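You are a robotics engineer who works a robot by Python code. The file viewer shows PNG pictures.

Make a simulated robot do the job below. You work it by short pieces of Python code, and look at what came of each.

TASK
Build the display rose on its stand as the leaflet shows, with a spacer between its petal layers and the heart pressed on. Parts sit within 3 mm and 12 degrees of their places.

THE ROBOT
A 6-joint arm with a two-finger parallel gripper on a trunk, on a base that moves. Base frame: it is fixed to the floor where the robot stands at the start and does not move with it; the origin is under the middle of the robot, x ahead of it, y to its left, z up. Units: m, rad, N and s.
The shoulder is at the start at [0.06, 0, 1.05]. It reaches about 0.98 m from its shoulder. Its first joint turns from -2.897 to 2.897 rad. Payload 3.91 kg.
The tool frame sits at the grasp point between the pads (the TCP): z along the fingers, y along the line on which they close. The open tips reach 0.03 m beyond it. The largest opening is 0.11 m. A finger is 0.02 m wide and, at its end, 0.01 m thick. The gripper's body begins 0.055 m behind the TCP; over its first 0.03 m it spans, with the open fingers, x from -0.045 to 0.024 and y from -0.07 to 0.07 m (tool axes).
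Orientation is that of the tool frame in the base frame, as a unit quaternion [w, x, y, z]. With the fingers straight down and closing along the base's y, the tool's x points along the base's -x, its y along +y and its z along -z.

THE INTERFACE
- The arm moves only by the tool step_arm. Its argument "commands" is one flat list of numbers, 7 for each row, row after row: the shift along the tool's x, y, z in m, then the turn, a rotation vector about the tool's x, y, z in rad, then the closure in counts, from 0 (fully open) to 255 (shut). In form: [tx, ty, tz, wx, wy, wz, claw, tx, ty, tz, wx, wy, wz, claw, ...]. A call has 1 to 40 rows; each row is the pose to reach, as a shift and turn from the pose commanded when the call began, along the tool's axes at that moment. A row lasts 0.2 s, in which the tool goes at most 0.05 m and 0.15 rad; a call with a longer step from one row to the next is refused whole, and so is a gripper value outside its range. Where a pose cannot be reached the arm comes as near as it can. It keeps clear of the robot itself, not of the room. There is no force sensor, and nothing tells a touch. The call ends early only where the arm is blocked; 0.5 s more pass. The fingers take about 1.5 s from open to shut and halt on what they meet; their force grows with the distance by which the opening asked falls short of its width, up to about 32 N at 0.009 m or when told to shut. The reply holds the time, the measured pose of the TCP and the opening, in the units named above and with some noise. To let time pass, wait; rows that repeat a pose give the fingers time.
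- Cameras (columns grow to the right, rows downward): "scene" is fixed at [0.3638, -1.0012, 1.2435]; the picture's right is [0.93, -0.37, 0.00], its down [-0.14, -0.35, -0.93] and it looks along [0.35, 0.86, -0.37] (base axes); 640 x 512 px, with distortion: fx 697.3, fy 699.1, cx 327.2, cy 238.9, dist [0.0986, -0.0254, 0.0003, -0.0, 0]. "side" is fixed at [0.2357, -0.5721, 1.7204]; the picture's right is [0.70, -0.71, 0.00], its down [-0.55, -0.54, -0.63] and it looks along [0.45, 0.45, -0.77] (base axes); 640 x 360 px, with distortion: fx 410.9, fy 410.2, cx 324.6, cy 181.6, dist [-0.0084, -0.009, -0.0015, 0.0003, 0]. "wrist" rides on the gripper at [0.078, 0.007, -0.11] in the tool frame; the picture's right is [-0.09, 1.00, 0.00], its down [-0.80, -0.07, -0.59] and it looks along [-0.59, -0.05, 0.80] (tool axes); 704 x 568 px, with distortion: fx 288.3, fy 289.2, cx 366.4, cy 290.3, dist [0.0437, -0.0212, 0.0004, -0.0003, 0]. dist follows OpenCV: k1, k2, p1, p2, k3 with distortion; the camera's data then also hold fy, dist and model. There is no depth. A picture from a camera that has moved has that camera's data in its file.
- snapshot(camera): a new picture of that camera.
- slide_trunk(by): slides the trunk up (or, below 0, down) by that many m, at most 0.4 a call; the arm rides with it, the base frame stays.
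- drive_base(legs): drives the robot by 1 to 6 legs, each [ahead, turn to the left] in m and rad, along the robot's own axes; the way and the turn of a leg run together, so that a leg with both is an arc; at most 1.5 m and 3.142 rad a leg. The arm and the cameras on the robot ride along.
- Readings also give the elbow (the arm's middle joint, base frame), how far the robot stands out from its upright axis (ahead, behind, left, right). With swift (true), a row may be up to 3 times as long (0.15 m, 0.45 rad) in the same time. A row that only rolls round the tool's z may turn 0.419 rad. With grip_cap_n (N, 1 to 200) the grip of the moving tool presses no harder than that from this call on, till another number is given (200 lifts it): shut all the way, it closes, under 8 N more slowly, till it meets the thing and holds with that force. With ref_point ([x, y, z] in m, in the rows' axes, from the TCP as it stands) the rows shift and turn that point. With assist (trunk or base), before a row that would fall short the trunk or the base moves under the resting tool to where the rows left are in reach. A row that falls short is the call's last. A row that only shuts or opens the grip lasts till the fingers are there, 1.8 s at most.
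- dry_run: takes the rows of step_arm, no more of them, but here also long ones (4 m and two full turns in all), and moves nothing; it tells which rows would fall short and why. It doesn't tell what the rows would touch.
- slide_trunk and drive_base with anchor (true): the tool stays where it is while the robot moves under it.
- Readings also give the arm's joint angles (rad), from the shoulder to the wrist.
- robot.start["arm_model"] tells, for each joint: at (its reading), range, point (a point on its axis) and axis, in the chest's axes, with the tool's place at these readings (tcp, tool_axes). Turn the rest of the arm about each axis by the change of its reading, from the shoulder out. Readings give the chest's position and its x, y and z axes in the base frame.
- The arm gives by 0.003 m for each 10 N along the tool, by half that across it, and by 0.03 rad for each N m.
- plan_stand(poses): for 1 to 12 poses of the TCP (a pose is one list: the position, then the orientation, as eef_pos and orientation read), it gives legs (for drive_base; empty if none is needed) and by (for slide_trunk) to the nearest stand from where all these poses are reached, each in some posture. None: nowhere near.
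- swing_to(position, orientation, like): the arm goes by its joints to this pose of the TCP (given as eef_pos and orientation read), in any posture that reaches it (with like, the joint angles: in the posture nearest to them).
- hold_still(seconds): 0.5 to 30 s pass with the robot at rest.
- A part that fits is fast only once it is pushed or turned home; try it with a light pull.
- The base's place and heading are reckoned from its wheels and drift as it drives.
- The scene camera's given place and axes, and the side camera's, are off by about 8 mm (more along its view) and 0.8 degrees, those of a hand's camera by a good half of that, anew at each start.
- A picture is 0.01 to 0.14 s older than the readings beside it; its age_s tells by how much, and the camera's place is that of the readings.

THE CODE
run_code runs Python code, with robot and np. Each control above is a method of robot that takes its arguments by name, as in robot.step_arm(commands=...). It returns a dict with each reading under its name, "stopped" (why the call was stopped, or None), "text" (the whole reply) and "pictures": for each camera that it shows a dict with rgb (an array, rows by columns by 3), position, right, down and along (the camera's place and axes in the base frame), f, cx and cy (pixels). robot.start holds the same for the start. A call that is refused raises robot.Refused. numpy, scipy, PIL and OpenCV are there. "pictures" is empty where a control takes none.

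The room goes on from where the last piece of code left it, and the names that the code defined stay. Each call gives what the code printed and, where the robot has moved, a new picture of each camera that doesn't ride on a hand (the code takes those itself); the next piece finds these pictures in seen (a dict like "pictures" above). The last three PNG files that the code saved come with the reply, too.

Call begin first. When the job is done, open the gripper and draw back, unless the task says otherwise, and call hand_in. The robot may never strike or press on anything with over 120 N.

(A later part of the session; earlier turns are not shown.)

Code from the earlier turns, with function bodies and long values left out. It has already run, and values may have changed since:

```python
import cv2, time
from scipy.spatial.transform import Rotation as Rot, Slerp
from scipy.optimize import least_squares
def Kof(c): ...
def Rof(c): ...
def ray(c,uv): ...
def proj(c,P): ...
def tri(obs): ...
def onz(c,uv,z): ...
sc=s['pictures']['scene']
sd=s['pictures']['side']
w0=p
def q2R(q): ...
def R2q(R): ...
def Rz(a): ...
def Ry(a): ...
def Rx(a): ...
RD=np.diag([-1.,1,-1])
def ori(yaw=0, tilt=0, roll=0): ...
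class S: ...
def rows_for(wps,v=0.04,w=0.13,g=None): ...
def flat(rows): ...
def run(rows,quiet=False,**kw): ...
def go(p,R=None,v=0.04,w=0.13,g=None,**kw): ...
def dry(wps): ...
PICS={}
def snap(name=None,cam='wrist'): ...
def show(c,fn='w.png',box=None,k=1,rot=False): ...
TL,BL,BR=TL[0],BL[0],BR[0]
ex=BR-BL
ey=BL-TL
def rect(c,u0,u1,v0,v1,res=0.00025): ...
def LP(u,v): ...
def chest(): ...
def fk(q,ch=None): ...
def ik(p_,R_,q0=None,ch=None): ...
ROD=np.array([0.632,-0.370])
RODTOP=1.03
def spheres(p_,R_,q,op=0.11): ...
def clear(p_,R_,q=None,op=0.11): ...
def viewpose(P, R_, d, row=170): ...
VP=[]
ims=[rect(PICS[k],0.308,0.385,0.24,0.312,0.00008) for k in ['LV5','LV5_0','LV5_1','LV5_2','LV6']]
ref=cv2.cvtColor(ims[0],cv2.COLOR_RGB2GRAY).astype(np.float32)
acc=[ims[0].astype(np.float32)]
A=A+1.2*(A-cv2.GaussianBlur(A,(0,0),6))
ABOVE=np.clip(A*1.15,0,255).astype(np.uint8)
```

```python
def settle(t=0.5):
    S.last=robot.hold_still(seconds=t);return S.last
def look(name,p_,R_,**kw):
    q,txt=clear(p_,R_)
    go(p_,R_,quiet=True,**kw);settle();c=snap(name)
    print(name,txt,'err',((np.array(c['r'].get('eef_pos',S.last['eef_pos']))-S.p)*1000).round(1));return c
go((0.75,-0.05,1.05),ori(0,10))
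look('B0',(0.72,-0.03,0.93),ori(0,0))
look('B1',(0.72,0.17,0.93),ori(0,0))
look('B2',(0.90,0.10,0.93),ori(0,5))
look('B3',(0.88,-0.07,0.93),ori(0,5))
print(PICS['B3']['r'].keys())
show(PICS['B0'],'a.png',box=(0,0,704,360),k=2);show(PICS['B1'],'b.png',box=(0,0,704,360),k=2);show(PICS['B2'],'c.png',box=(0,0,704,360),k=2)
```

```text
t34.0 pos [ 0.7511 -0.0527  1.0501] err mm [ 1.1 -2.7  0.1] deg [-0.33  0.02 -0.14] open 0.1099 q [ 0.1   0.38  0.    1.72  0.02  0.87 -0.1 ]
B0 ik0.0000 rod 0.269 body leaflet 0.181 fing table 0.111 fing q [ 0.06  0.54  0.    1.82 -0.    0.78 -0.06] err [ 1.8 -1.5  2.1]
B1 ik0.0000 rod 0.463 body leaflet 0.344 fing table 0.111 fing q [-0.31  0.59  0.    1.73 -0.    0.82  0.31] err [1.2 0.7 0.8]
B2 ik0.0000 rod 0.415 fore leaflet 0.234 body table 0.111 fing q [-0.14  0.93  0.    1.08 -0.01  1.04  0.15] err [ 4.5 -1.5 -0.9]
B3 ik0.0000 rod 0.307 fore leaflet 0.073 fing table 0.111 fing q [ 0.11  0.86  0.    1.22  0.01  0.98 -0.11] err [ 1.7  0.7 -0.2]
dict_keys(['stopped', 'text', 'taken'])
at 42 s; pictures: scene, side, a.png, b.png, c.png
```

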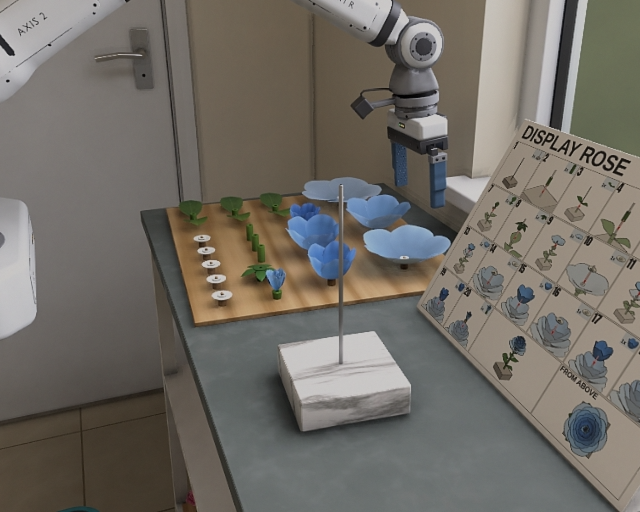

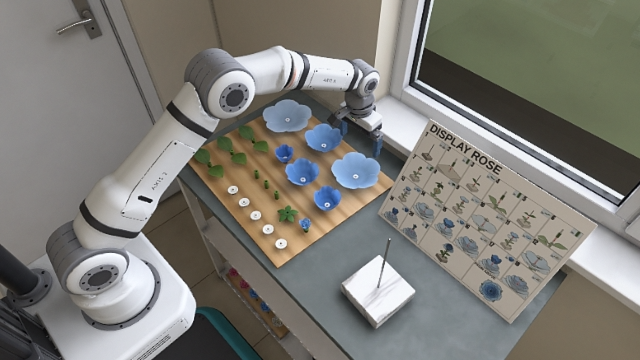

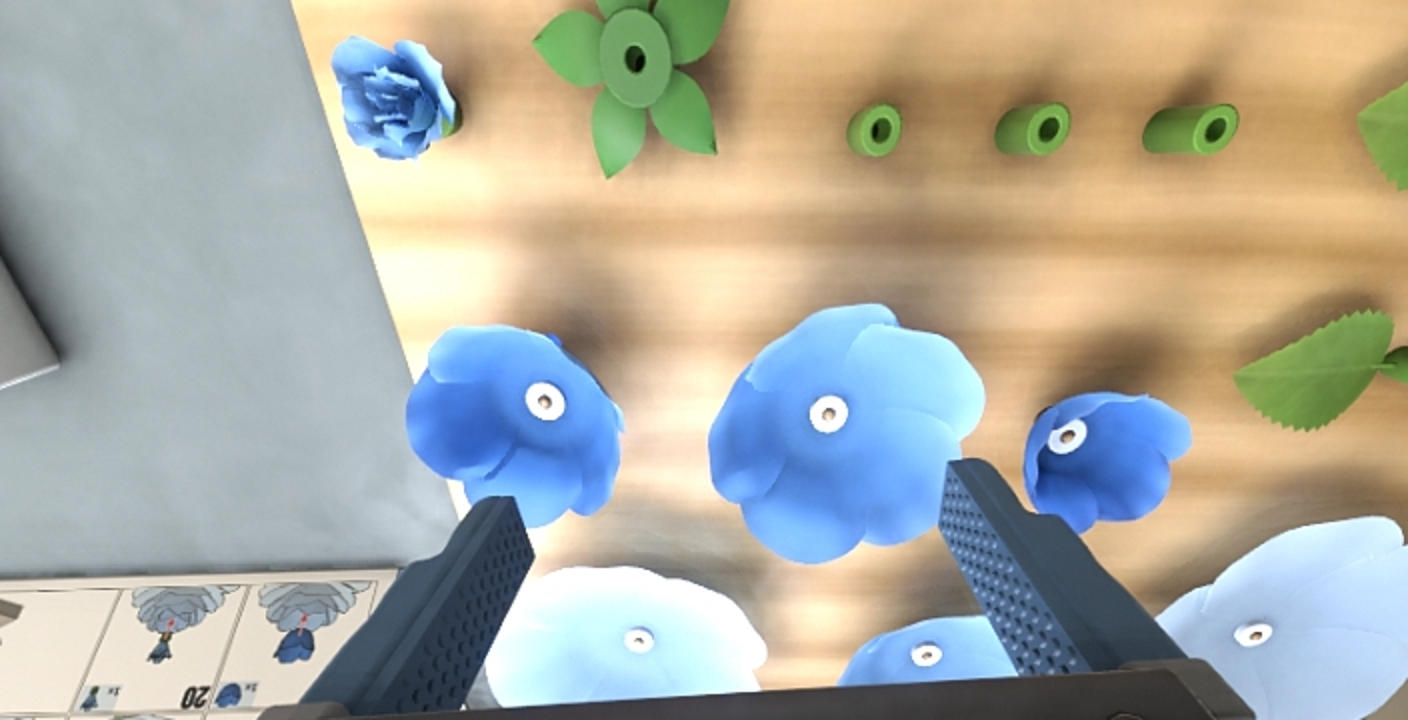

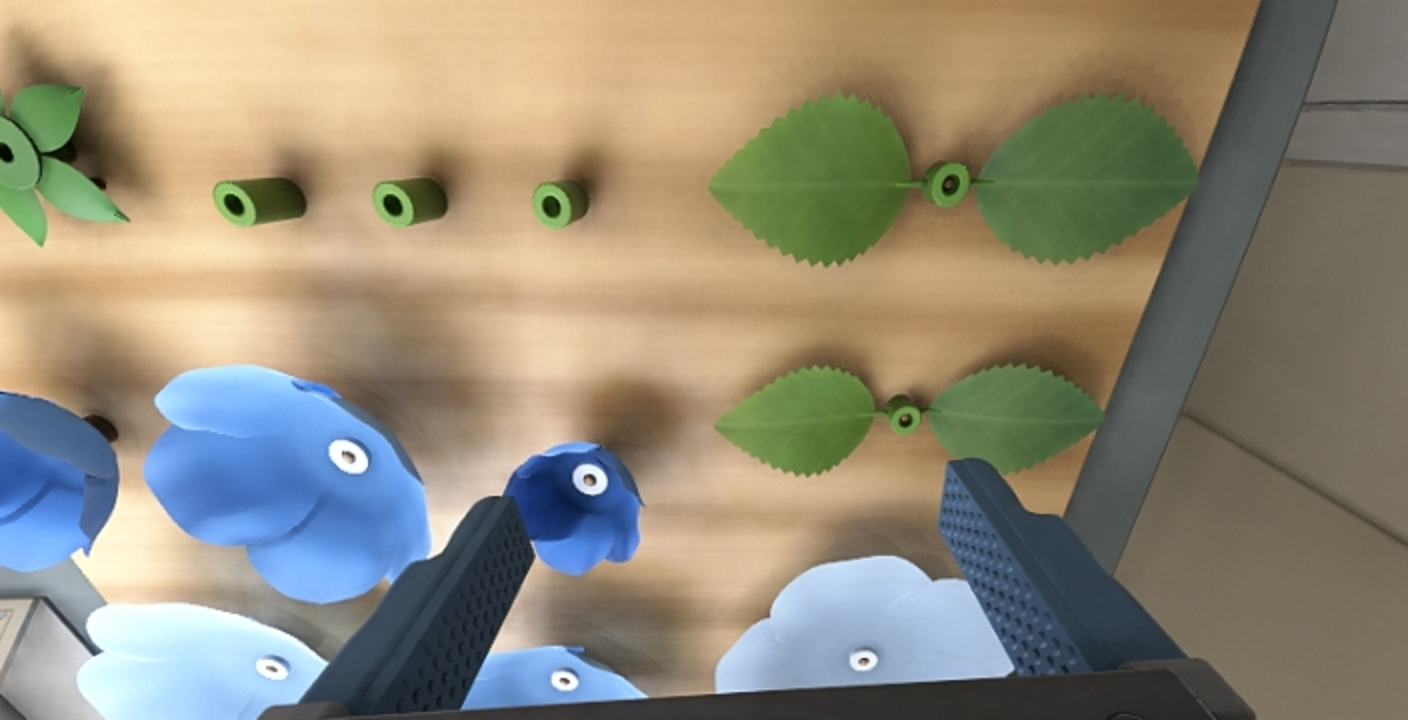

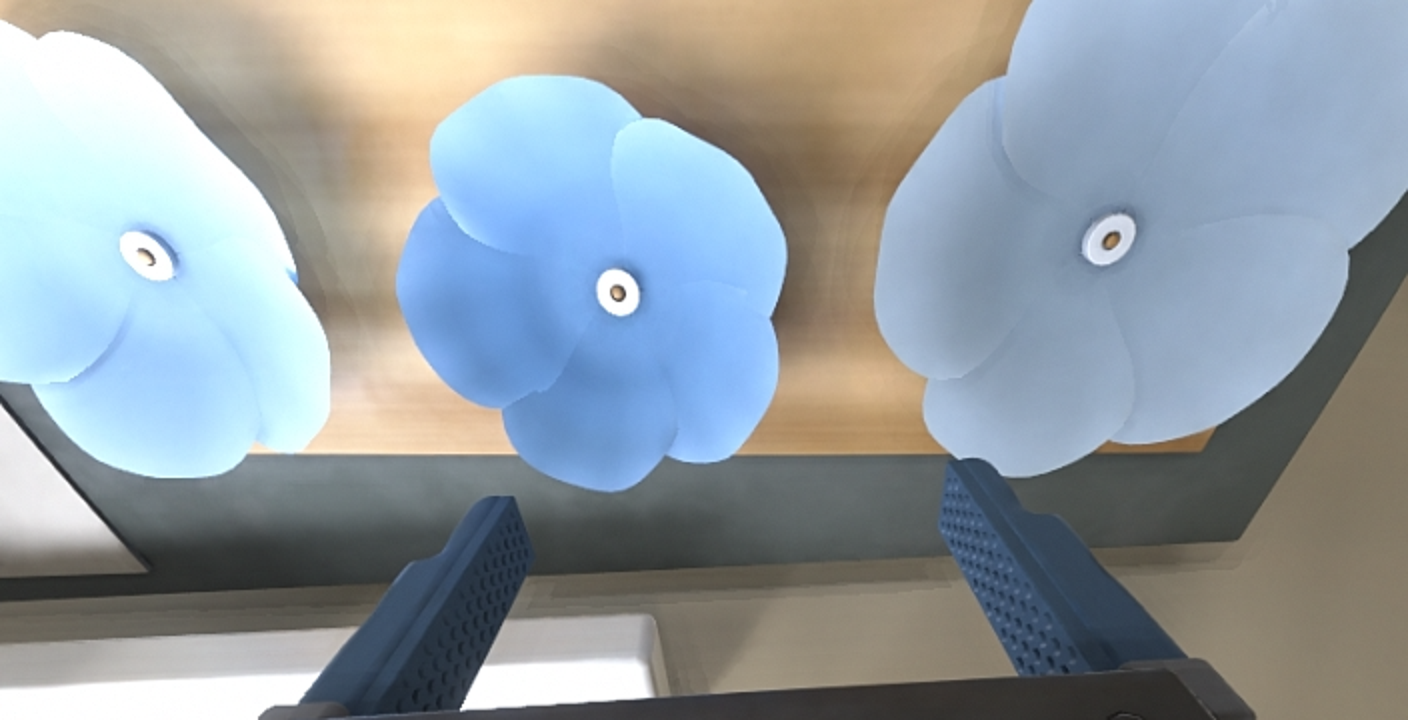

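```python
def snap(name=None,cam='wrist'):
    r=robot.snapshot(camera=cam); c=dict(r['pictures'][cam]); c['r']={k:v for k,v in S.last.items() if k not in('pictures','text')}
    c['cmd']=(S.p.copy(),S.R.copy())
    if name: PICS[name]=c
    return c
go((0.75,0.0,0.98),ori(0,0),quiet=True)
look('B4',(0.70,0.10,0.95),ori(80,0))
look('B5',(0.68,0.22,0.93),ori(90,10))
look('B6',(0.64,0.02,0.93),ori(40,0))
look('B7',(0.62,0.0,0.93),ori(0,0))
look('B8',(0.68,-0.04,0.95),ori(-80,0))
look('B9',(0.76,0.08,0.95),ori(-60,0))
look('B10',(0.66,0.06,0.93),ori(0,25))
look('B11',(0.62,0.20,0.92),ori(0,0))
for k in ['B4','B5','B6','B7','B8','B9','B10','B11']:
    c=PICS[k];R_=q2R(c['r']['orientation']);print(k,R_.T@(c['position']-c['r']['eef_pos']),R_.T@c['along'],c['r']['chest position'])
show(np.vstack([np.hstack([PICS[k]['rgb'][:360] for k in kk]) for kk in [('B4','B5'),('B6','B7'),('B8','B9'),('B10','B11')]]),'a.png')
```

```text
B4 ik0.0000 rod 0.357 cam leaflet 0.316 fing table 0.131 fing q [-0.19  0.49  0.    1.85  0.    0.8  -1.2 ] err [ 1.4  1.1 -0.4]
B5 ik0.0000 rod 0.452 cam leaflet 0.382 cam table 0.111 fing q [-0.36  0.54  0.    1.85  0.25  0.71 -1.39] err [ 1.7  1.  -1.1]
B6 ik0.0000 rod 0.312 cam leaflet 0.25 fing table 0.111 fing q [-0.04  0.4   0.    2.09  0.    0.66 -0.65] err [ 1.8  2.2 -1.6]
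B7 ik0.0000 rod 0.283 body leaflet 0.268 fing table 0.111 fing q [0.   0.36 0.   2.15 0.   0.63 0.  ] err [ 0.8  0.  -1.6]
B8 ik0.0000 rod 0.274 body leaflet 0.221 fing table 0.131 fing q [0.08 0.44 0.   1.94 0.   0.76 1.31] err [ 0.8  0.5 -0.3]
B9 ik0.0000 rod 0.389 body leaflet 0.298 body table 0.131 fing q [-0.14  0.6   0.    1.65 -0.    0.89  1.19] err [ 1.1 -0.8 -2.1]
B10 ik0.0000 rod 0.343 body leaflet 0.276 fing table 0.113 fing q [-0.16  0.33  0.    2.29 -0.62  0.11  0.76] err [0.6 0.6 0. ]
B11 ik0.0000 rod 0.483 body leaflet 0.409 fing table 0.101 fing q [-0.44  0.46  0.    2.02  0.    0.67  0.44] err [ 3.8 -1.3  0.7]
B4 [ 0.0783  0.0073 -0.1093] [-0.5901 -0.0532  0.8056] [0.1356, -0.0001, 1.0501]
B5 [ 0.0772  0.0082 -0.1096] [-0.5921 -0.0521  0.8042] [0.1356, -0.0001, 1.0501]
B6 [ 0.0779  0.006  -0.1114] [-0.5918 -0.0517  0.8045] [0.1356, -0.0002, 1.0501]
B7 [ 0.0779  0.0068 -0.1086] [-0.5925 -0.0506  0.804 ] [0.1356, -0.0001, 1.0501]
B8 [ 0.0772  0.0077 -0.1102] [-0.5916 -0.0543  0.8043] [0.1356, -0.0001, 1.0501]
B9 [ 0.0766  0.0072 -0.1095] [-0.5916 -0.0534  0.8044] [0.1357, -0.0001, 1.0501]
B10 [ 0.0769  0.0054 -0.1092] [-0.5915 -0.0499  0.8048] [0.1355, -0.0001, 1.0501]
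B11 [ 0.0794  0.0064 -0.1097] [-0.593  -0.052   0.8035] [0.1356, -0.0001, 1.0501]
at 61 s; pictures: scene, side, a.png
```

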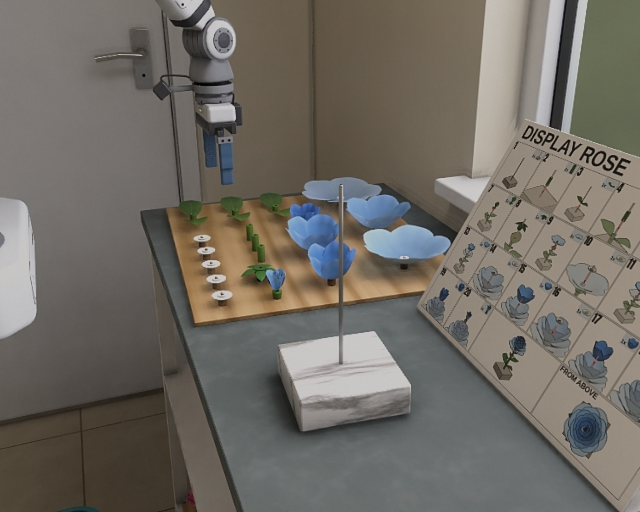

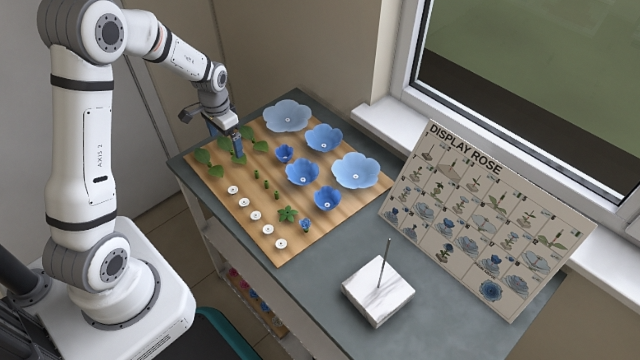

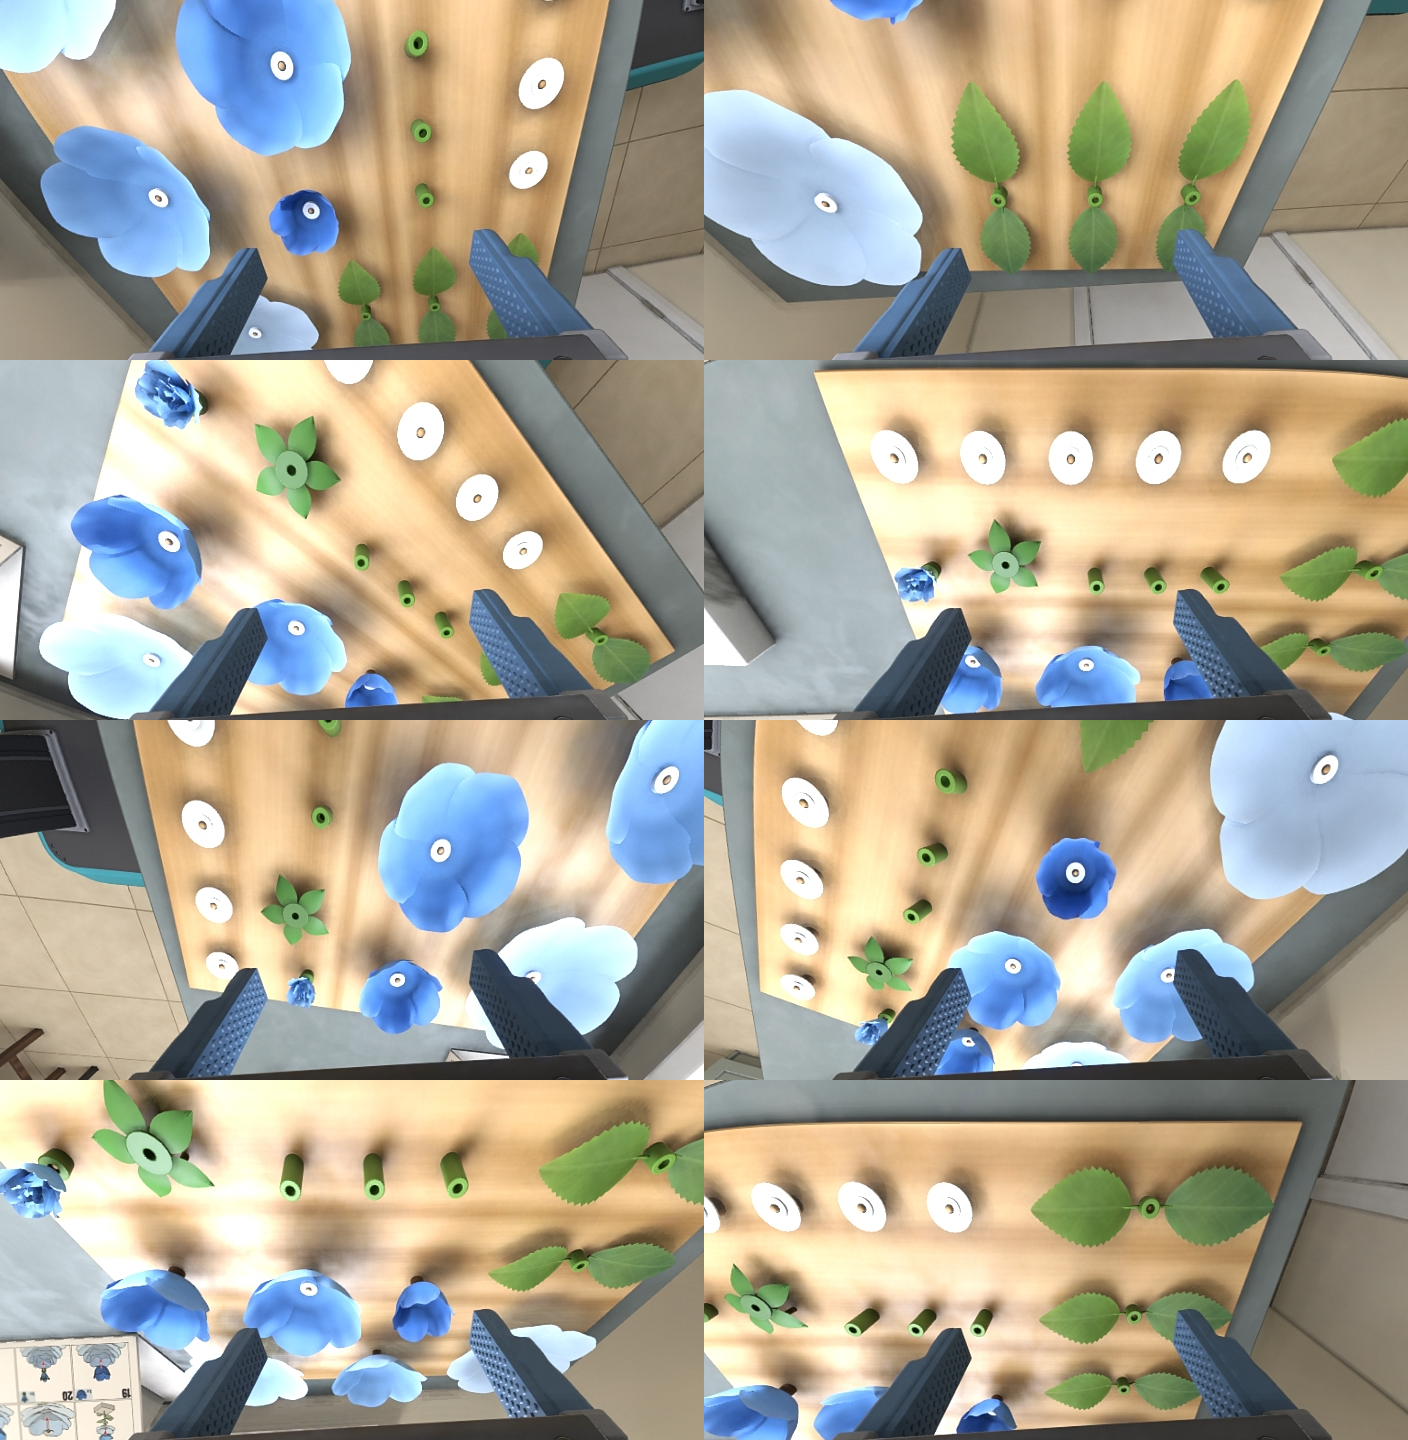

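```python
man={'T1':[('B0',440,65),('B1',117,102),('B7',392,222)],'T2':[('B0',524.5,64),('B1',196.5,102),('B7',454,222)],'T3':[('B0',608.5,64),('B1',275.5,101.5),('B7',517,222)],
'SE':[('B0',317.5,29.5),('B7',301,205),('B6',291,110)],
'P5':[('B0',272.5,200.5),('B6',169,181),('B8',397,259)],'P4':[('B0',414,206.5),('B1',174,228),('B8',440,130)],'P6':[('B0',533.5,218),('B1',294.5,239.5),('B9',371,153)],
'P2':[('B0',319.5,320),('B2',73.5,127.5)],'P3':[('B0',463,327.5),('B2',309,146),('B4',158,198)],'P1':[('B1',431.5,329.5),('B2',554.5,119.5),('B5',121,202)],
'S1':[('B7',191,97),('B8',221,246)],'S2':[('B7',279,98),('B8',213,185)],'S3':[('B7',367,99),('B8',202,105),('B6',420,72)],'S4':[('B7',454,98),('B6',477,138),('B11',158,127)],'S5':[('B7',542,97),('B6',523,191),('B11',246,127)],
'F1':[('B11',446,128),('B5',487,198)],'F2':[('B1',474.5,92),('B5',391,199)],'F3':[('B1',452.5,209.5),('B5',294,200)]}
X={}
for k,v in man.items():
    X[k],e=tri([(PICS[a],(u,w)) for a,u,w in v]);print(k,X[k],np.round(np.array(e)*1000,1))
# nominal mount
CN_R=Rof(w0)@RD   # rows: cam axes in tool frame
CN_p=np.array([0.078,0.007,-0.110])
def toolpose(c):
    R_=Rof(c).T@CN_R; return np.array(c['position'])-R_@CN_p,R_
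def topview(c,P,half=0.02,res=0.0001,interp=cv2.INTER_CUBIC):
    g=np.arange(-half,half+res/2,res);U,V=np.meshgrid(g,g)
    Q=np.stack([P[0]-V,P[1]-U,np.full(U.shape,P[2])],-1)  # up=+x, right=-y
    uv=proj(c,Q.reshape(-1,3)).reshape(U.shape+(2,)).astype(np.float32)
    return cv2.remap(c['rgb'],uv[...,0],uv[...,1],interp)
for k in ['B4','B5','B6','B7','B8','B9','B10','B11']:
    p_,R_=toolpose(PICS[k]);print(k,((p_-PICS[k]['cmd'][0])*1000).round(1),np.degrees(Rot.from_matrix(R_@PICS[k]['cmd'][1].T).as_rotvec()).round(2))
show(np.vstack([np.hstack([topview(PICS[a],X[k],0.02,0.00015) for a,k in row]) for row in [[('B7','S3'),('B8','S3'),('B0','T1'),('B1','T3'),('B0','SE')],[('B0','P4'),('B2','P3'),('B2','P1'),('B1','F2'),('B11','F1')]]]),'a.png')
```

```text
T1 [0.6418 0.0195 0.8162] [1.  1.8 2.2]
T2 [0.6463 0.0698 0.8165] [1.2 1.6 2. ]
T3 [0.6506 0.12   0.8171] [1.3 1.  1.7]
SE [ 0.6206 -0.0514  0.8146] [0.7 1.  1.7]
P5 [ 0.7181 -0.1079  0.8073] [1.2 2.1 1.8]
P4 [0.7323 0.0076 0.8086] [1.2 0.7 1.7]
P6 [0.7519 0.1058 0.8081] [0.8 0.6 0.9]
P2 [ 0.8488 -0.0946  0.8082] [0.7 0.7]
P3 [0.874  0.0608 0.8095] [1.6 0.3 1.8]
P1 [0.8739 0.2296 0.8079] [1.1 0.4 1.4]
S1 [ 0.5459 -0.1071  0.8079] [0.1 0.1]
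S2 [ 0.5511 -0.0499  0.8072] [0.7 0.7]
S3 [0.5569 0.0068 0.8064] [0.2 1.8 2. ]
S4 [0.5621 0.0634 0.8074] [0.7 1.2 0.6]
S5 [0.5672 0.1216 0.8067] [0.6 1.4 0.8]
F1 [0.5799 0.2575 0.8014] [0.7 0.7]
F2 [0.6596 0.2519 0.7983] [0.5 0.5]
F3 [0.7412 0.2444 0.7987] [0.4 0.4]
B4 [ 1.2  0.5 -1.3] [-0.24 -0.14 -0.3 ]
B5 [ 0.5  1.9 -1.3] [-0.17  0.13 -0.43]
B6 [ 2.4  1.5 -0.2] [ 0.18 -0.03 -0.28]
B7 [ 1.  -0.1 -2.9] [ 0.25 -0.15 -0.18]
B8 [ 1.3 -0.2 -0.1] [0.16 0.12 0.14]
B9 [ 1.7 -2.  -2.6] [0.17 0.06 0.02]
B10 [ 1.9 -0.7 -0.3] [ 0.13  0.08 -0.04]
B11 [ 2.5 -1.9  0.5] [-0.2  -0.08 -0.17]
at 61 s; pictures: a.png
```

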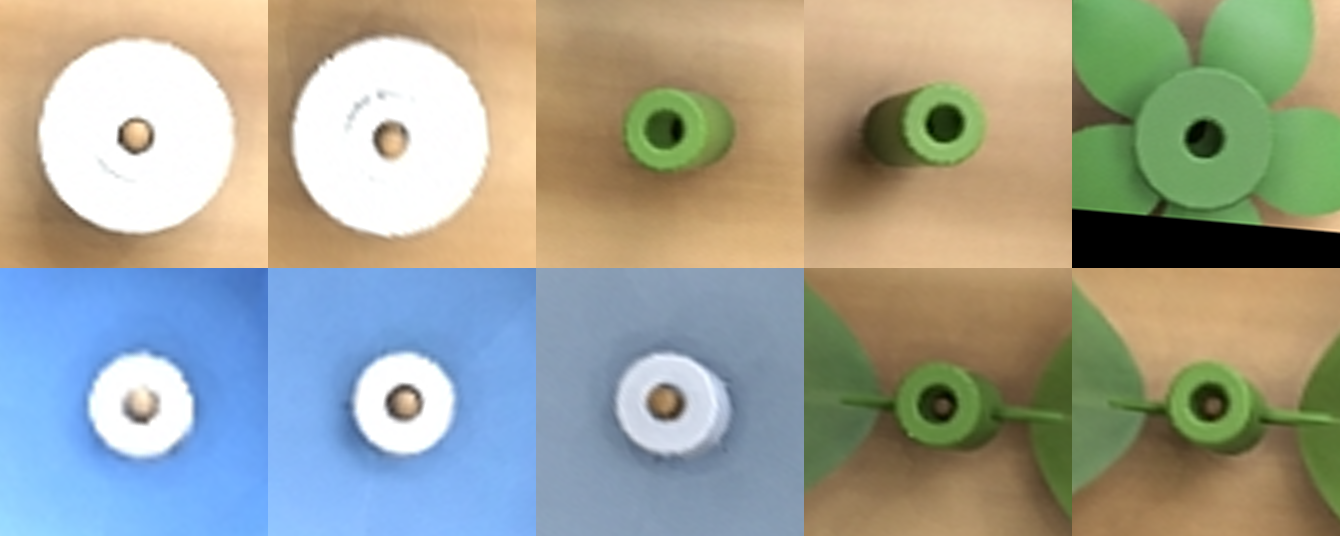

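```python
from scipy import ndimage as ndi
def vis(uv,m=8):
    u,v=uv
    if not(m<u<704-m and m<v<335): return False
    for poly in ([(248,246),(262,246),(270,278),(225,360),(120,360),(200,278)],[(470,227),(492,227),(535,255),(610,340),(505,345),(466,262)]):
        if cv2.pointPolygonTest(np.array(poly,np.float32),(float(u),float(v)),True)>-m: return False
    return True
def circfit(c,P,r,chan=1,search=0.004,sign=1,res=0.0001):
    half=r+search+0.002
    im=topview(c,P,half,res).astype(np.float32)
    g=im[...,chan] if chan is not None else im.mean(2)
    n=g.shape[0];k=int((r+0.001)/res);yy,xx=np.mgrid[-k:k+1,-k:k+1];d=(np.hypot(xx,yy)*res-r)/0.0004
    ker=sign*d*np.exp(-d*d/2);ker[ker>0]/=ker[ker>0].sum();ker[ker<0]/=-ker[ker<0].sum()
    sc_=cv2.filter2D(g,-1,ker.astype(np.float32));m=int(search/res);c0=(n-1)//2
    sub=sc_[c0-m:c0+m+1,c0-m:c0+m+1];j,i=np.unravel_index(sub.argmax(),sub.shape)
    du=(c0-m+i)*res-half;dv=(c0-m+j)*res-half
    return np.array([P[0]-dv,P[1]-du,P[2]]),float(sub.max())
views=['B%d'%i for i in range(12)]
OBS=[]
for a in views:
    c=PICS[a]
    for k,P in X.items():
        d=P-c['position']
        if d@c['along']<0.05: continue
        uv=proj(c,P)
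        if not vis(uv) or -d[2]/np.linalg.norm(d)<0.68: continue
        Q,sco=circfit(c,P,0.0029,chan=(2 if k[0] in 'PS' and k!='SE' else 1))
        if sco>25: OBS.append((a,k,proj(c,Q),sco))
print(len(OBS))
keys=list(X)
def campose(tp,tR,h):
    Rc=Rot.from_rotvec(h[3:6]).as_matrix()@CN_R.T  # cam axes as columns in tool
    return tp+tR@(CN_p+h[:3]),(tR@Rc).T
def mk(c,pos,Rw):
    d=dict(c);d['position']=pos;d['right'],d['down'],d['along']=Rw;return d
def BA(OBS,views,keys,X,sp=0.0005,sr=0.002,src=toolpose):
    TP={a:src(PICS[a]) for a in views}
    def f(x):
        h=x[:6];P=x[6:6+3*len(keys)].reshape(-1,3);D=x[6+3*len(keys):].reshape(-1,6);out=[]
        for i,a in enumerate(views):
            tp,tR=TP[a];c=mk(PICS[a],*campose(tp+D[i,:3],Rot.from_rotvec(D[i,3:]).as_matrix()@tR,h))
            ob=[o for o in OBS if o[0]==a]
            if ob: out.append((np.atleast_2d(proj(c,P[[keys.index(o[1]) for o in ob]]))-np.array([o[2] for o in ob])).ravel()/0.3)
        return np.concatenate(out+[(D[:,:3]/sp).ravel(),(D[:,3:]/sr).ravel(),h[:3]/0.005,h[3:]/0.01])
    x0=np.r_[np.zeros(6),np.array([X[k] for k in keys]).ravel(),np.zeros(6*len(views))]
    o=least_squares(f,x0,loss='soft_l1',f_scale=1.5,x_scale=0.001,max_nfev=30)
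    cov=np.linalg.inv(o.jac.T@o.jac)
    return o,cov
o,cov=BA(OBS,views,keys,X)
print('h',o.x[:3]*1000,np.degrees(o.x[3:6]),'sd',np.sqrt(np.diag(cov))[:3]*1000,np.degrees(np.sqrt(np.diag(cov))[3:6]))
res=o.fun[:2*len(OBS)]*0.3;print('rms px',np.median(abs(res))*1.48,abs(res).max())
D=o.x[6+3*len(keys):].reshape(-1,6);print(np.c_[D[:,:3]*1000,np.degrees(D[:,3:])].round(2))
for k,P in zip(keys,o.x[6:6+3*len(keys)].reshape(-1,3)):print(k,P,sum(ob[1]==k for ob in OBS))
```

```text
91
h [-1.0333  1.1607  2.0558] [ 0.0574 -0.1238  0.0236] sd [0.4124 0.3892 1.3447] [0.0738 0.0885 0.0953]
rms px 0.09372642325038157 1.4898249025649193
[[ 0.52 -0.04  0.31  0.04 -0.14  0.03]
 [ 0.15 -0.25  0.18 -0.05  0.02  0.05]
 [-0.42  0.45 -0.11  0.03  0.04 -0.04]
 [ 0.68 -0.24  0.19 -0.01 -0.06 -0.05]
 [-0.45 -0.1   0.15  0.1   0.04 -0.02]
 [ 0.56 -0.48 -0.19 -0.06 -0.09  0.01]
 [-0.55  0.29 -0.42  0.03  0.06  0.04]
 [ 0.07  0.04  1.45 -0.06  0.02  0.04]
 [-0.09 -0.16 -0.65 -0.02  0.01 -0.07]
 [-1.    0.34 -0.03  0.04  0.08  0.02]
 [ 0.12 -0.21  0.35 -0.03 -0.02 -0.01]
 [ 0.18  0.37 -0.71  0.1   0.04 -0.02]]
T1 [0.6447 0.0205 0.8176] 9
T2 [0.6492 0.0702 0.8177] 8
T3 [0.6537 0.12   0.8176] 8
SE [ 0.6221 -0.0505  0.8117] 6
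P5 [ 0.7186 -0.1067  0.8078] 5
P4 [0.734  0.0074 0.8077] 8
P6 [0.753  0.1062 0.8078] 5
P2 [ 0.8502 -0.0935  0.808 ] 3
P3 [0.8747 0.062  0.8081] 5
P1 [0.8748 0.2307 0.8077] 4
S1 [ 0.548  -0.1076  0.8075] 3
S2 [ 0.553  -0.0504  0.8063] 3
S3 [0.5582 0.0072 0.8061] 5
S4 [0.5634 0.065  0.806 ] 5
S5 [0.5686 0.1227 0.8061] 4
F1 [0.5807 0.2573 0.8038] 2
F2 [0.6603 0.2506 0.8023] 4
F3 [0.7403 0.2431 0.803 ] 4
at 61 s; pictures: none, as the robot has not moved
```

```python
OBS=[ob for ob,r_ in zip(OBS,res.reshape(-1,2)) if abs(r_).max()<0.6]
srcs={'cam':toolpose,'eef':lambda c:(np.array(c['r']['eef_pos']),q2R(c['r']['orientation'])),'cmd':lambda c:c['cmd'],
 'fk':lambda c:fk(c['r']['joint angles'],(np.array(c['r']['chest position']),np.array(c['r']['chest axes']).T))[:2]}
for k in ['B0','B1','B2','B3']: PICS[k]['r']=None
v2=views[4:];O2=[ob for ob in OBS if ob[0] in v2]
for n,f_ in srcs.items():
    o2,cov=BA(O2,v2,keys,X,sp=0.002,sr=0.005,src=f_) if False else (None,None)
k2=[k for k in keys if sum(ob[1]==k for ob in O2)>=2];O2=[ob for ob in O2 if ob[1] in k2]
for n,f_ in srcs.items():
    o2,cov=BA(O2,v2,k2,X,sp=0.001,sr=0.003,src=f_)
    D=o2.x[6+3*len(k2):].reshape(-1,6)
    print(n,'cost',round(o2.cost,1),'h',(o2.x[:3]*1000).round(1),np.degrees(o2.x[3:6]).round(2),'D rms',(D[:,:3].std(0)*1000).round(2),np.degrees(D[:,3:].std(0)).round(2))
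# does the reported camera pose repeat at rest?
for i in range(4):
    settle();c=snap();print(c['position'],c['along'],S.last['eef_pos'],S.last['joint angles'])
```

```text
cam cost 7.3 h [-1.1  0.8  2. ] [ 0.02 -0.08 -0.1 ] D rms [0.4  0.34 0.69] [0.04 0.04 0.03]
eef cost 7.1 h [-1.4  1.3  4.7] [ 0.03 -0.1   0.11] D rms [0.36 0.48 0.53] [0.02 0.03 0.05]
cmd cost 9.6 h [-1.4  1.1  1.8] [ 0.1  -0.14 -0.04] D rms [0.33 0.51 0.51] [0.08 0.02 0.13]
fk cost 5.0 h [-1.2  1.2  2.9] [ 0.04 -0.11  0.15] D rms [0.17 0.07 0.28] [0.04 0.05 0.04]
[0.5444 0.2056 1.0305] [ 0.5931 -0.0563 -0.8031] [0.6238, 0.1986, 0.9208] [-0.436, 0.463, 0.0, 2.007, -0.005, 0.672, 0.443]
[0.5444 0.2056 1.0304] [ 0.5932 -0.0563 -0.8031] [0.6238, 0.1986, 0.9207] [-0.436, 0.463, 0.0, 2.007, -0.005, 0.672, 0.443]
[0.5444 0.2056 1.0304] [ 0.5932 -0.0563 -0.8031] [0.6238, 0.1986, 0.9207] [-0.436, 0.463, 0.0, 2.007, -0.005, 0.672, 0.443]
[0.5444 0.2056 1.0304] [ 0.5932 -0.0563 -0.8031] [0.6238, 0.1986, 0.9207] [-0.436, 0.463, 0.0, 2.007, -0.005, 0.672, 0.443]
at 64 s; pictures: scene, side
```

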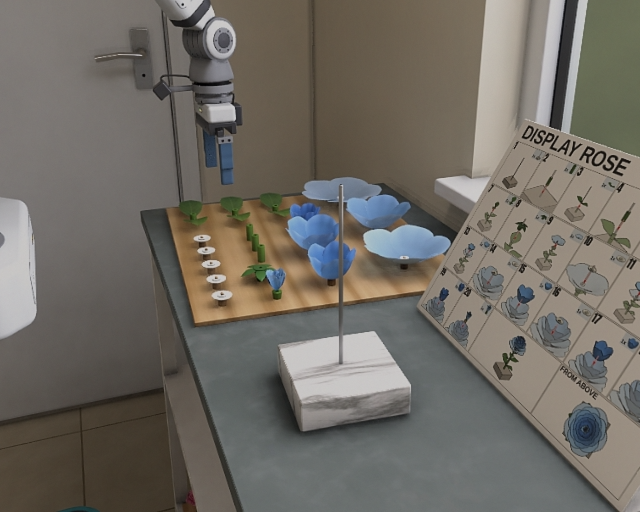

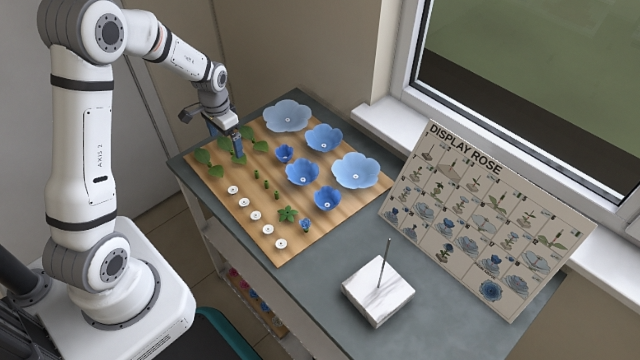

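```python
H=np.r_[np.array([-1.2,1.2,2.6])/1000,np.radians([0.05,-0.11,0.1])]
def fkr(r): return fk(r['joint angles'],(np.array(r['chest position']),np.array(r['chest axes']).T))[:2]
def cal(c):
    if isinstance(c,str): c=PICS[c]
    tp,tR=fkr(c['r']) if c.get('r') and 'joint angles' in c['r'] else toolpose(c)
    d=mk(c,*campose(tp,tR,H));d['tp']=tp;d['tR']=tR;return d
for k,P in zip(keys,o.x[6:6+3*len(keys)].reshape(-1,3)): X[k]=P.copy()
def pathcheck(wps,op=0.11):
    q=np.array(S.last['joint angles']);rows=rows_for(wps,0.03,0.1);mx=0;worst=[9,9,9]
    for p_,R_,_ in rows:
        q1,e=ik(p_,R_,q);mx=max(mx,abs(q1-q).max());q=q1
        if e>0.002: print('unreach',p_,e,q)
        for c_,r_,n in spheres(p_,R_,q,op):
            worst[0]=min(worst[0],np.linalg.norm([*(c_[:2]-ROD),max(0,c_[2]-RODTOP)])-r_)
            a=ex/np.linalg.norm(ex);b=ey-a*(ey@a);b/=np.linalg.norm(b)
            worst[1]=min(worst[1],np.linalg.norm(c_-LP(np.clip((c_-TL)@a,0,0.43),np.clip((c_-TL)@b,0,0.31)))-r_)
            worst[2]=min(worst[2],c_[2]-r_)
    print('max joint step %.2f rod %.3f leaflet %.3f lowest %.3f'%(mx,*worst),'q',q.round(2))
pathcheck([((0.62,0.18,0.93),ori(-50,0)),((0.66,0.14,0.90),ori(-50,45))])
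pathcheck([((0.62,0.18,0.95),ori(-50,0)),((0.66,0.14,0.90),ori(-50,45)),((0.65,0.02,0.90),ori(-45,45))])
print(tri([(sd,(297,87.5)),(cal('B5'),(86,301))]))
print(tri([(sd,(167,160)),(cal('w1'),(683,39))]))
print(onz(sd,(213,140),0.0),onz(sd,(110,250),0.0),onz(sd,(20,285),0.0),onz(sc,(0,428),0.0),onz(sc,(160,392),0.0))
```

```text
max joint step 0.18 rod 0.446 leaflet 0.364 lowest 0.872 q [-0.59  0.59  0.    2.1  -1.24  0.84  2.52]
max joint step 0.18 rod 0.323 leaflet 0.277 lowest 0.872 q [-0.33  0.49  0.    2.33 -1.69  0.7   2.69]
(array([1.0293, 0.3587, 0.7804]), [0.0022747236782278573, 0.0022747236782277775])
(array([0.4985, 0.3701, 0.7887]), [0.00012835634484743638, 0.00012835634484735387])
[0.9993 1.1149 0.    ] [0.2138 0.8515 0.    ] [-0.1642  0.9722  0.    ] [0.1336 0.8954 0.    ] [0.573  0.8959 0.    ]
at 64 s; pictures: none, as the robot has not moved
```

```python
go((0.62,0.18,0.95),ori(-50,0),quiet=True)
look('C0',(0.66,0.14,0.90),ori(-50,45))
look('C1',(0.65,0.02,0.90),ori(-45,45))
pathcheck([((0.66,0.14,0.92),ori(-50,45)),((0.70,0.28,0.92),ori(-85,45)),((0.72,0.30,0.87),ori(-85,55))])
show(PICS['C0'],'a.png',box=(0,0,704,360),k=2);show(PICS['C1'],'b.png',box=(0,0,704,360),k=2)
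```

```text
C0 ik0.0000 rod 0.446 fing leaflet 0.364 fing table 0.087 fing q [-0.59  0.59  0.    2.1  -1.24  0.84  2.52] err [0.9 0.  0. ]
C1 ik0.0000 rod 0.323 fing leaflet 0.277 fing table 0.087 fing q [-0.33  0.49  0.    2.33 -1.69  0.7   2.69] err [ 3.  -1.7 -0.7]
max joint step 0.13 rod 0.348 leaflet 0.293 lowest 0.834 q [-0.74  1.13  0.    1.11 -0.71  1.61  2.47]
at 69 s; pictures: scene, side, a.png, b.png
```

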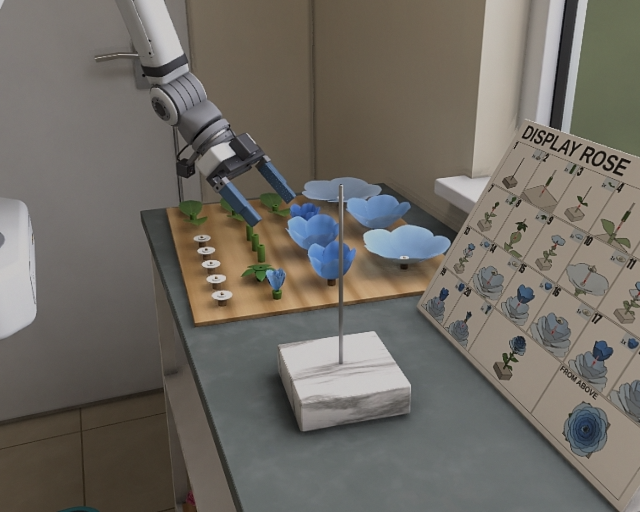

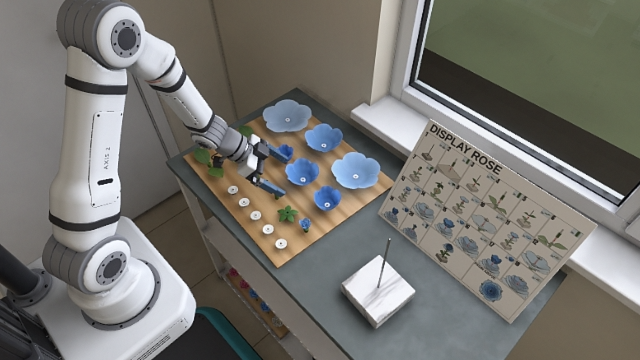

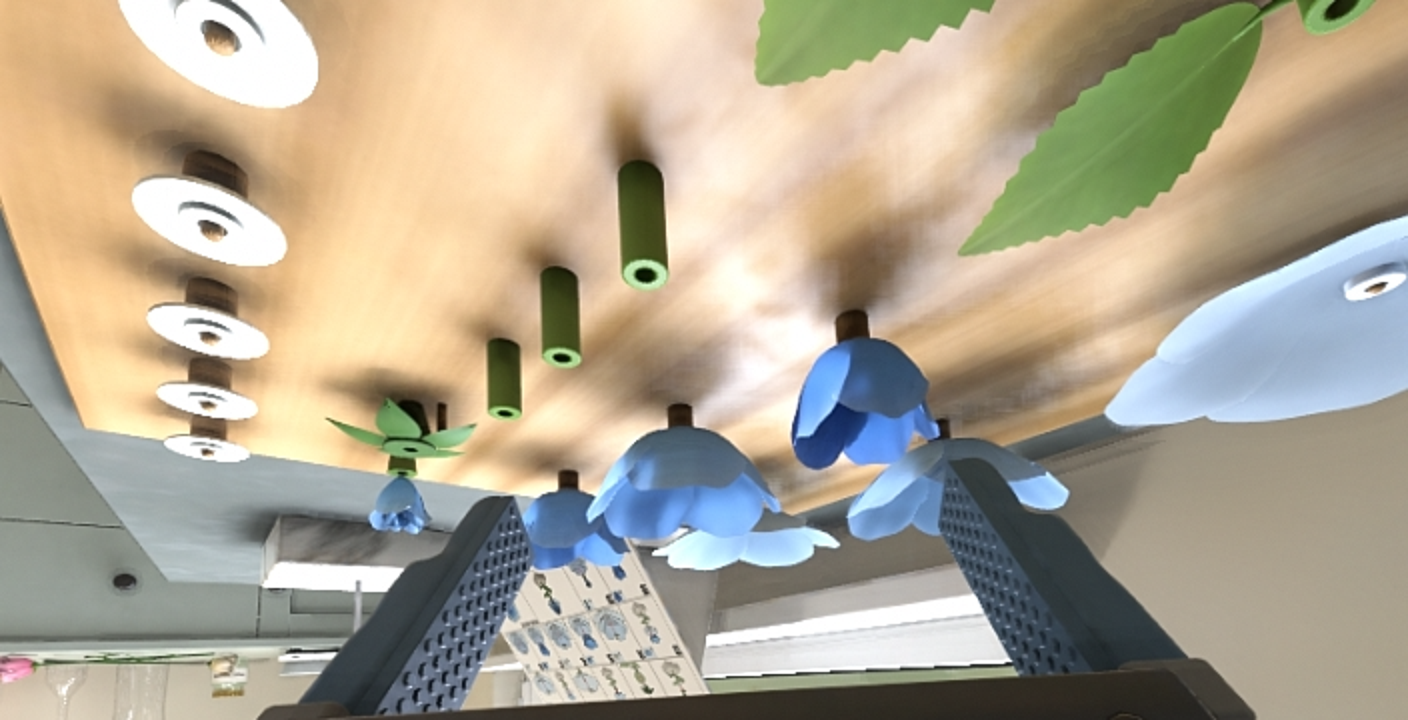

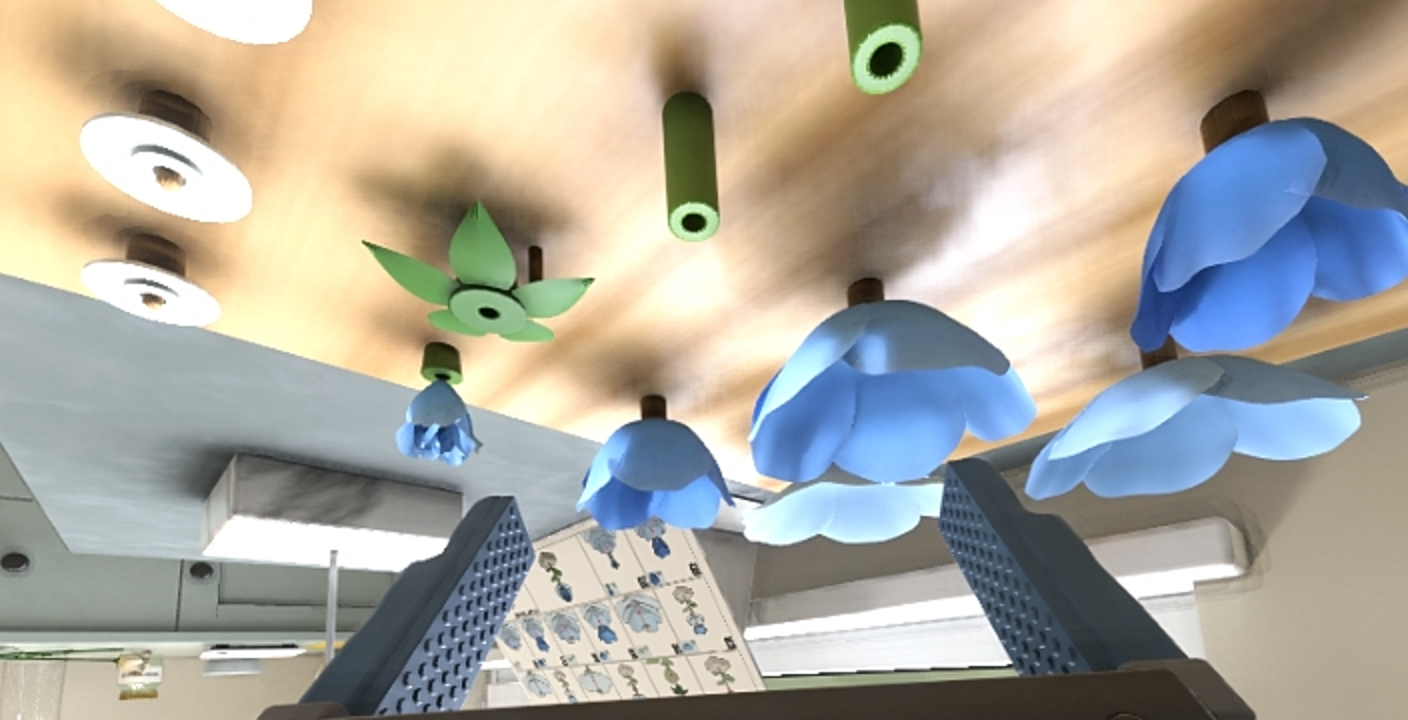

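```python
go((0.66,0.14,0.92),ori(-50,45),quiet=True)
go((0.70,0.28,0.92),ori(-85,45),quiet=True)
look('C2',(0.72,0.30,0.875),ori(-85,55))
look('C3',(0.80,0.33,0.885),ori(-60,55))
pathcheck([((0.64,0.27,0.90),ori(-40,50)),((0.60,0.27,0.865),ori(-5,55))])
def sideview(c,P,hw=0.05,z0=0.78,z1=0.87,res=0.0002,grid=True,dirv=None):
    d=np.array(P[:2])-c['position'][:2] if dirv is None else np.array(dirv,float);d=d/np.linalg.norm(d);rt=np.array([d[1],-d[0]])
    U,Z=np.meshgrid(np.arange(-hw,hw,res),np.arange(z1,z0,-res))
    Q=np.stack([P[0]+U*rt[0],P[1]+U*rt[1],Z],-1)
    uv=proj(c,Q.reshape(-1,3)).reshape(U.shape+(2,)).astype(np.float32)
    im=cv2.remap(c['rgb'],uv[...,0],uv[...,1],cv2.INTER_CUBIC)
    if grid:
        ov=im.copy()
        for z in np.arange(np.ceil(z0*100)/100,z1,0.01):
            y=int(round((z1-z)/res));cv2.line(ov,(0,y),(im.shape[1],y),(255,0,0),1);cv2.putText(im,'%.2f'%z,(0,y-2),0,0.4,(255,0,0));cv2.putText(ov,'%.2f'%z,(0,y-2),0,0.4,(255,0,0))
        for u in np.arange(-np.floor(hw*100)/100,hw,0.01):
            x=int(round((u+hw)/res));cv2.line(ov,(x,0),(x,im.shape[0]),(255,0,0) if abs(u)>1e-6 else (255,255,0),1)
        im=cv2.addWeighted(im,0.65,ov,0.35,0)
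    return im
X['HE']=tri([(cal('C1'),(221,188)),(cal('C0'),(201,236)),(cal('B7'),(227,211))])[0];print(X['HE'])
show(np.vstack([np.hstack([sideview(cal('C0'),X['P6'],0.04),sideview(cal('C1'),X['P5'],0.045),sideview(cal('C1'),X['P4'],0.055)]),np.hstack([sideview(cal('C1'),X['HE'],0.03),sideview(cal('C1'),X['SE'],0.04),sideview(cal('C0'),X['P3'],0.07)])]),'a.png')
show(PICS['C2'],'b.png',box=(0,0,704,360),k=2,rot=True);show(PICS['C3'],'c.png',box=(0,0,704,360),k=2,rot=True)
```

```text
C2 ik0.0000 rod 0.604 fore leaflet 0.497 fing table 0.054 cam q [-0.74  1.12  0.    1.11 -0.71  1.61  2.46] err [ 1.1  1.4 -1.4]
C3 ik0.0000 rod 0.603 fore leaflet 0.498 fing table 0.064 cam q [-0.74  1.14  0.    1.04 -0.95  1.39  2.19] err [-0.3 -0.3  0.1]
max joint step 0.22 rod 0.563 leaflet 0.462 lowest 0.829 q [-0.87  0.66  0.    2.32 -2.08  0.88  2.98]
[ 0.6266 -0.1154  0.801 ]
at 75 s; pictures: scene, side, a.png, b.png, c.png
```

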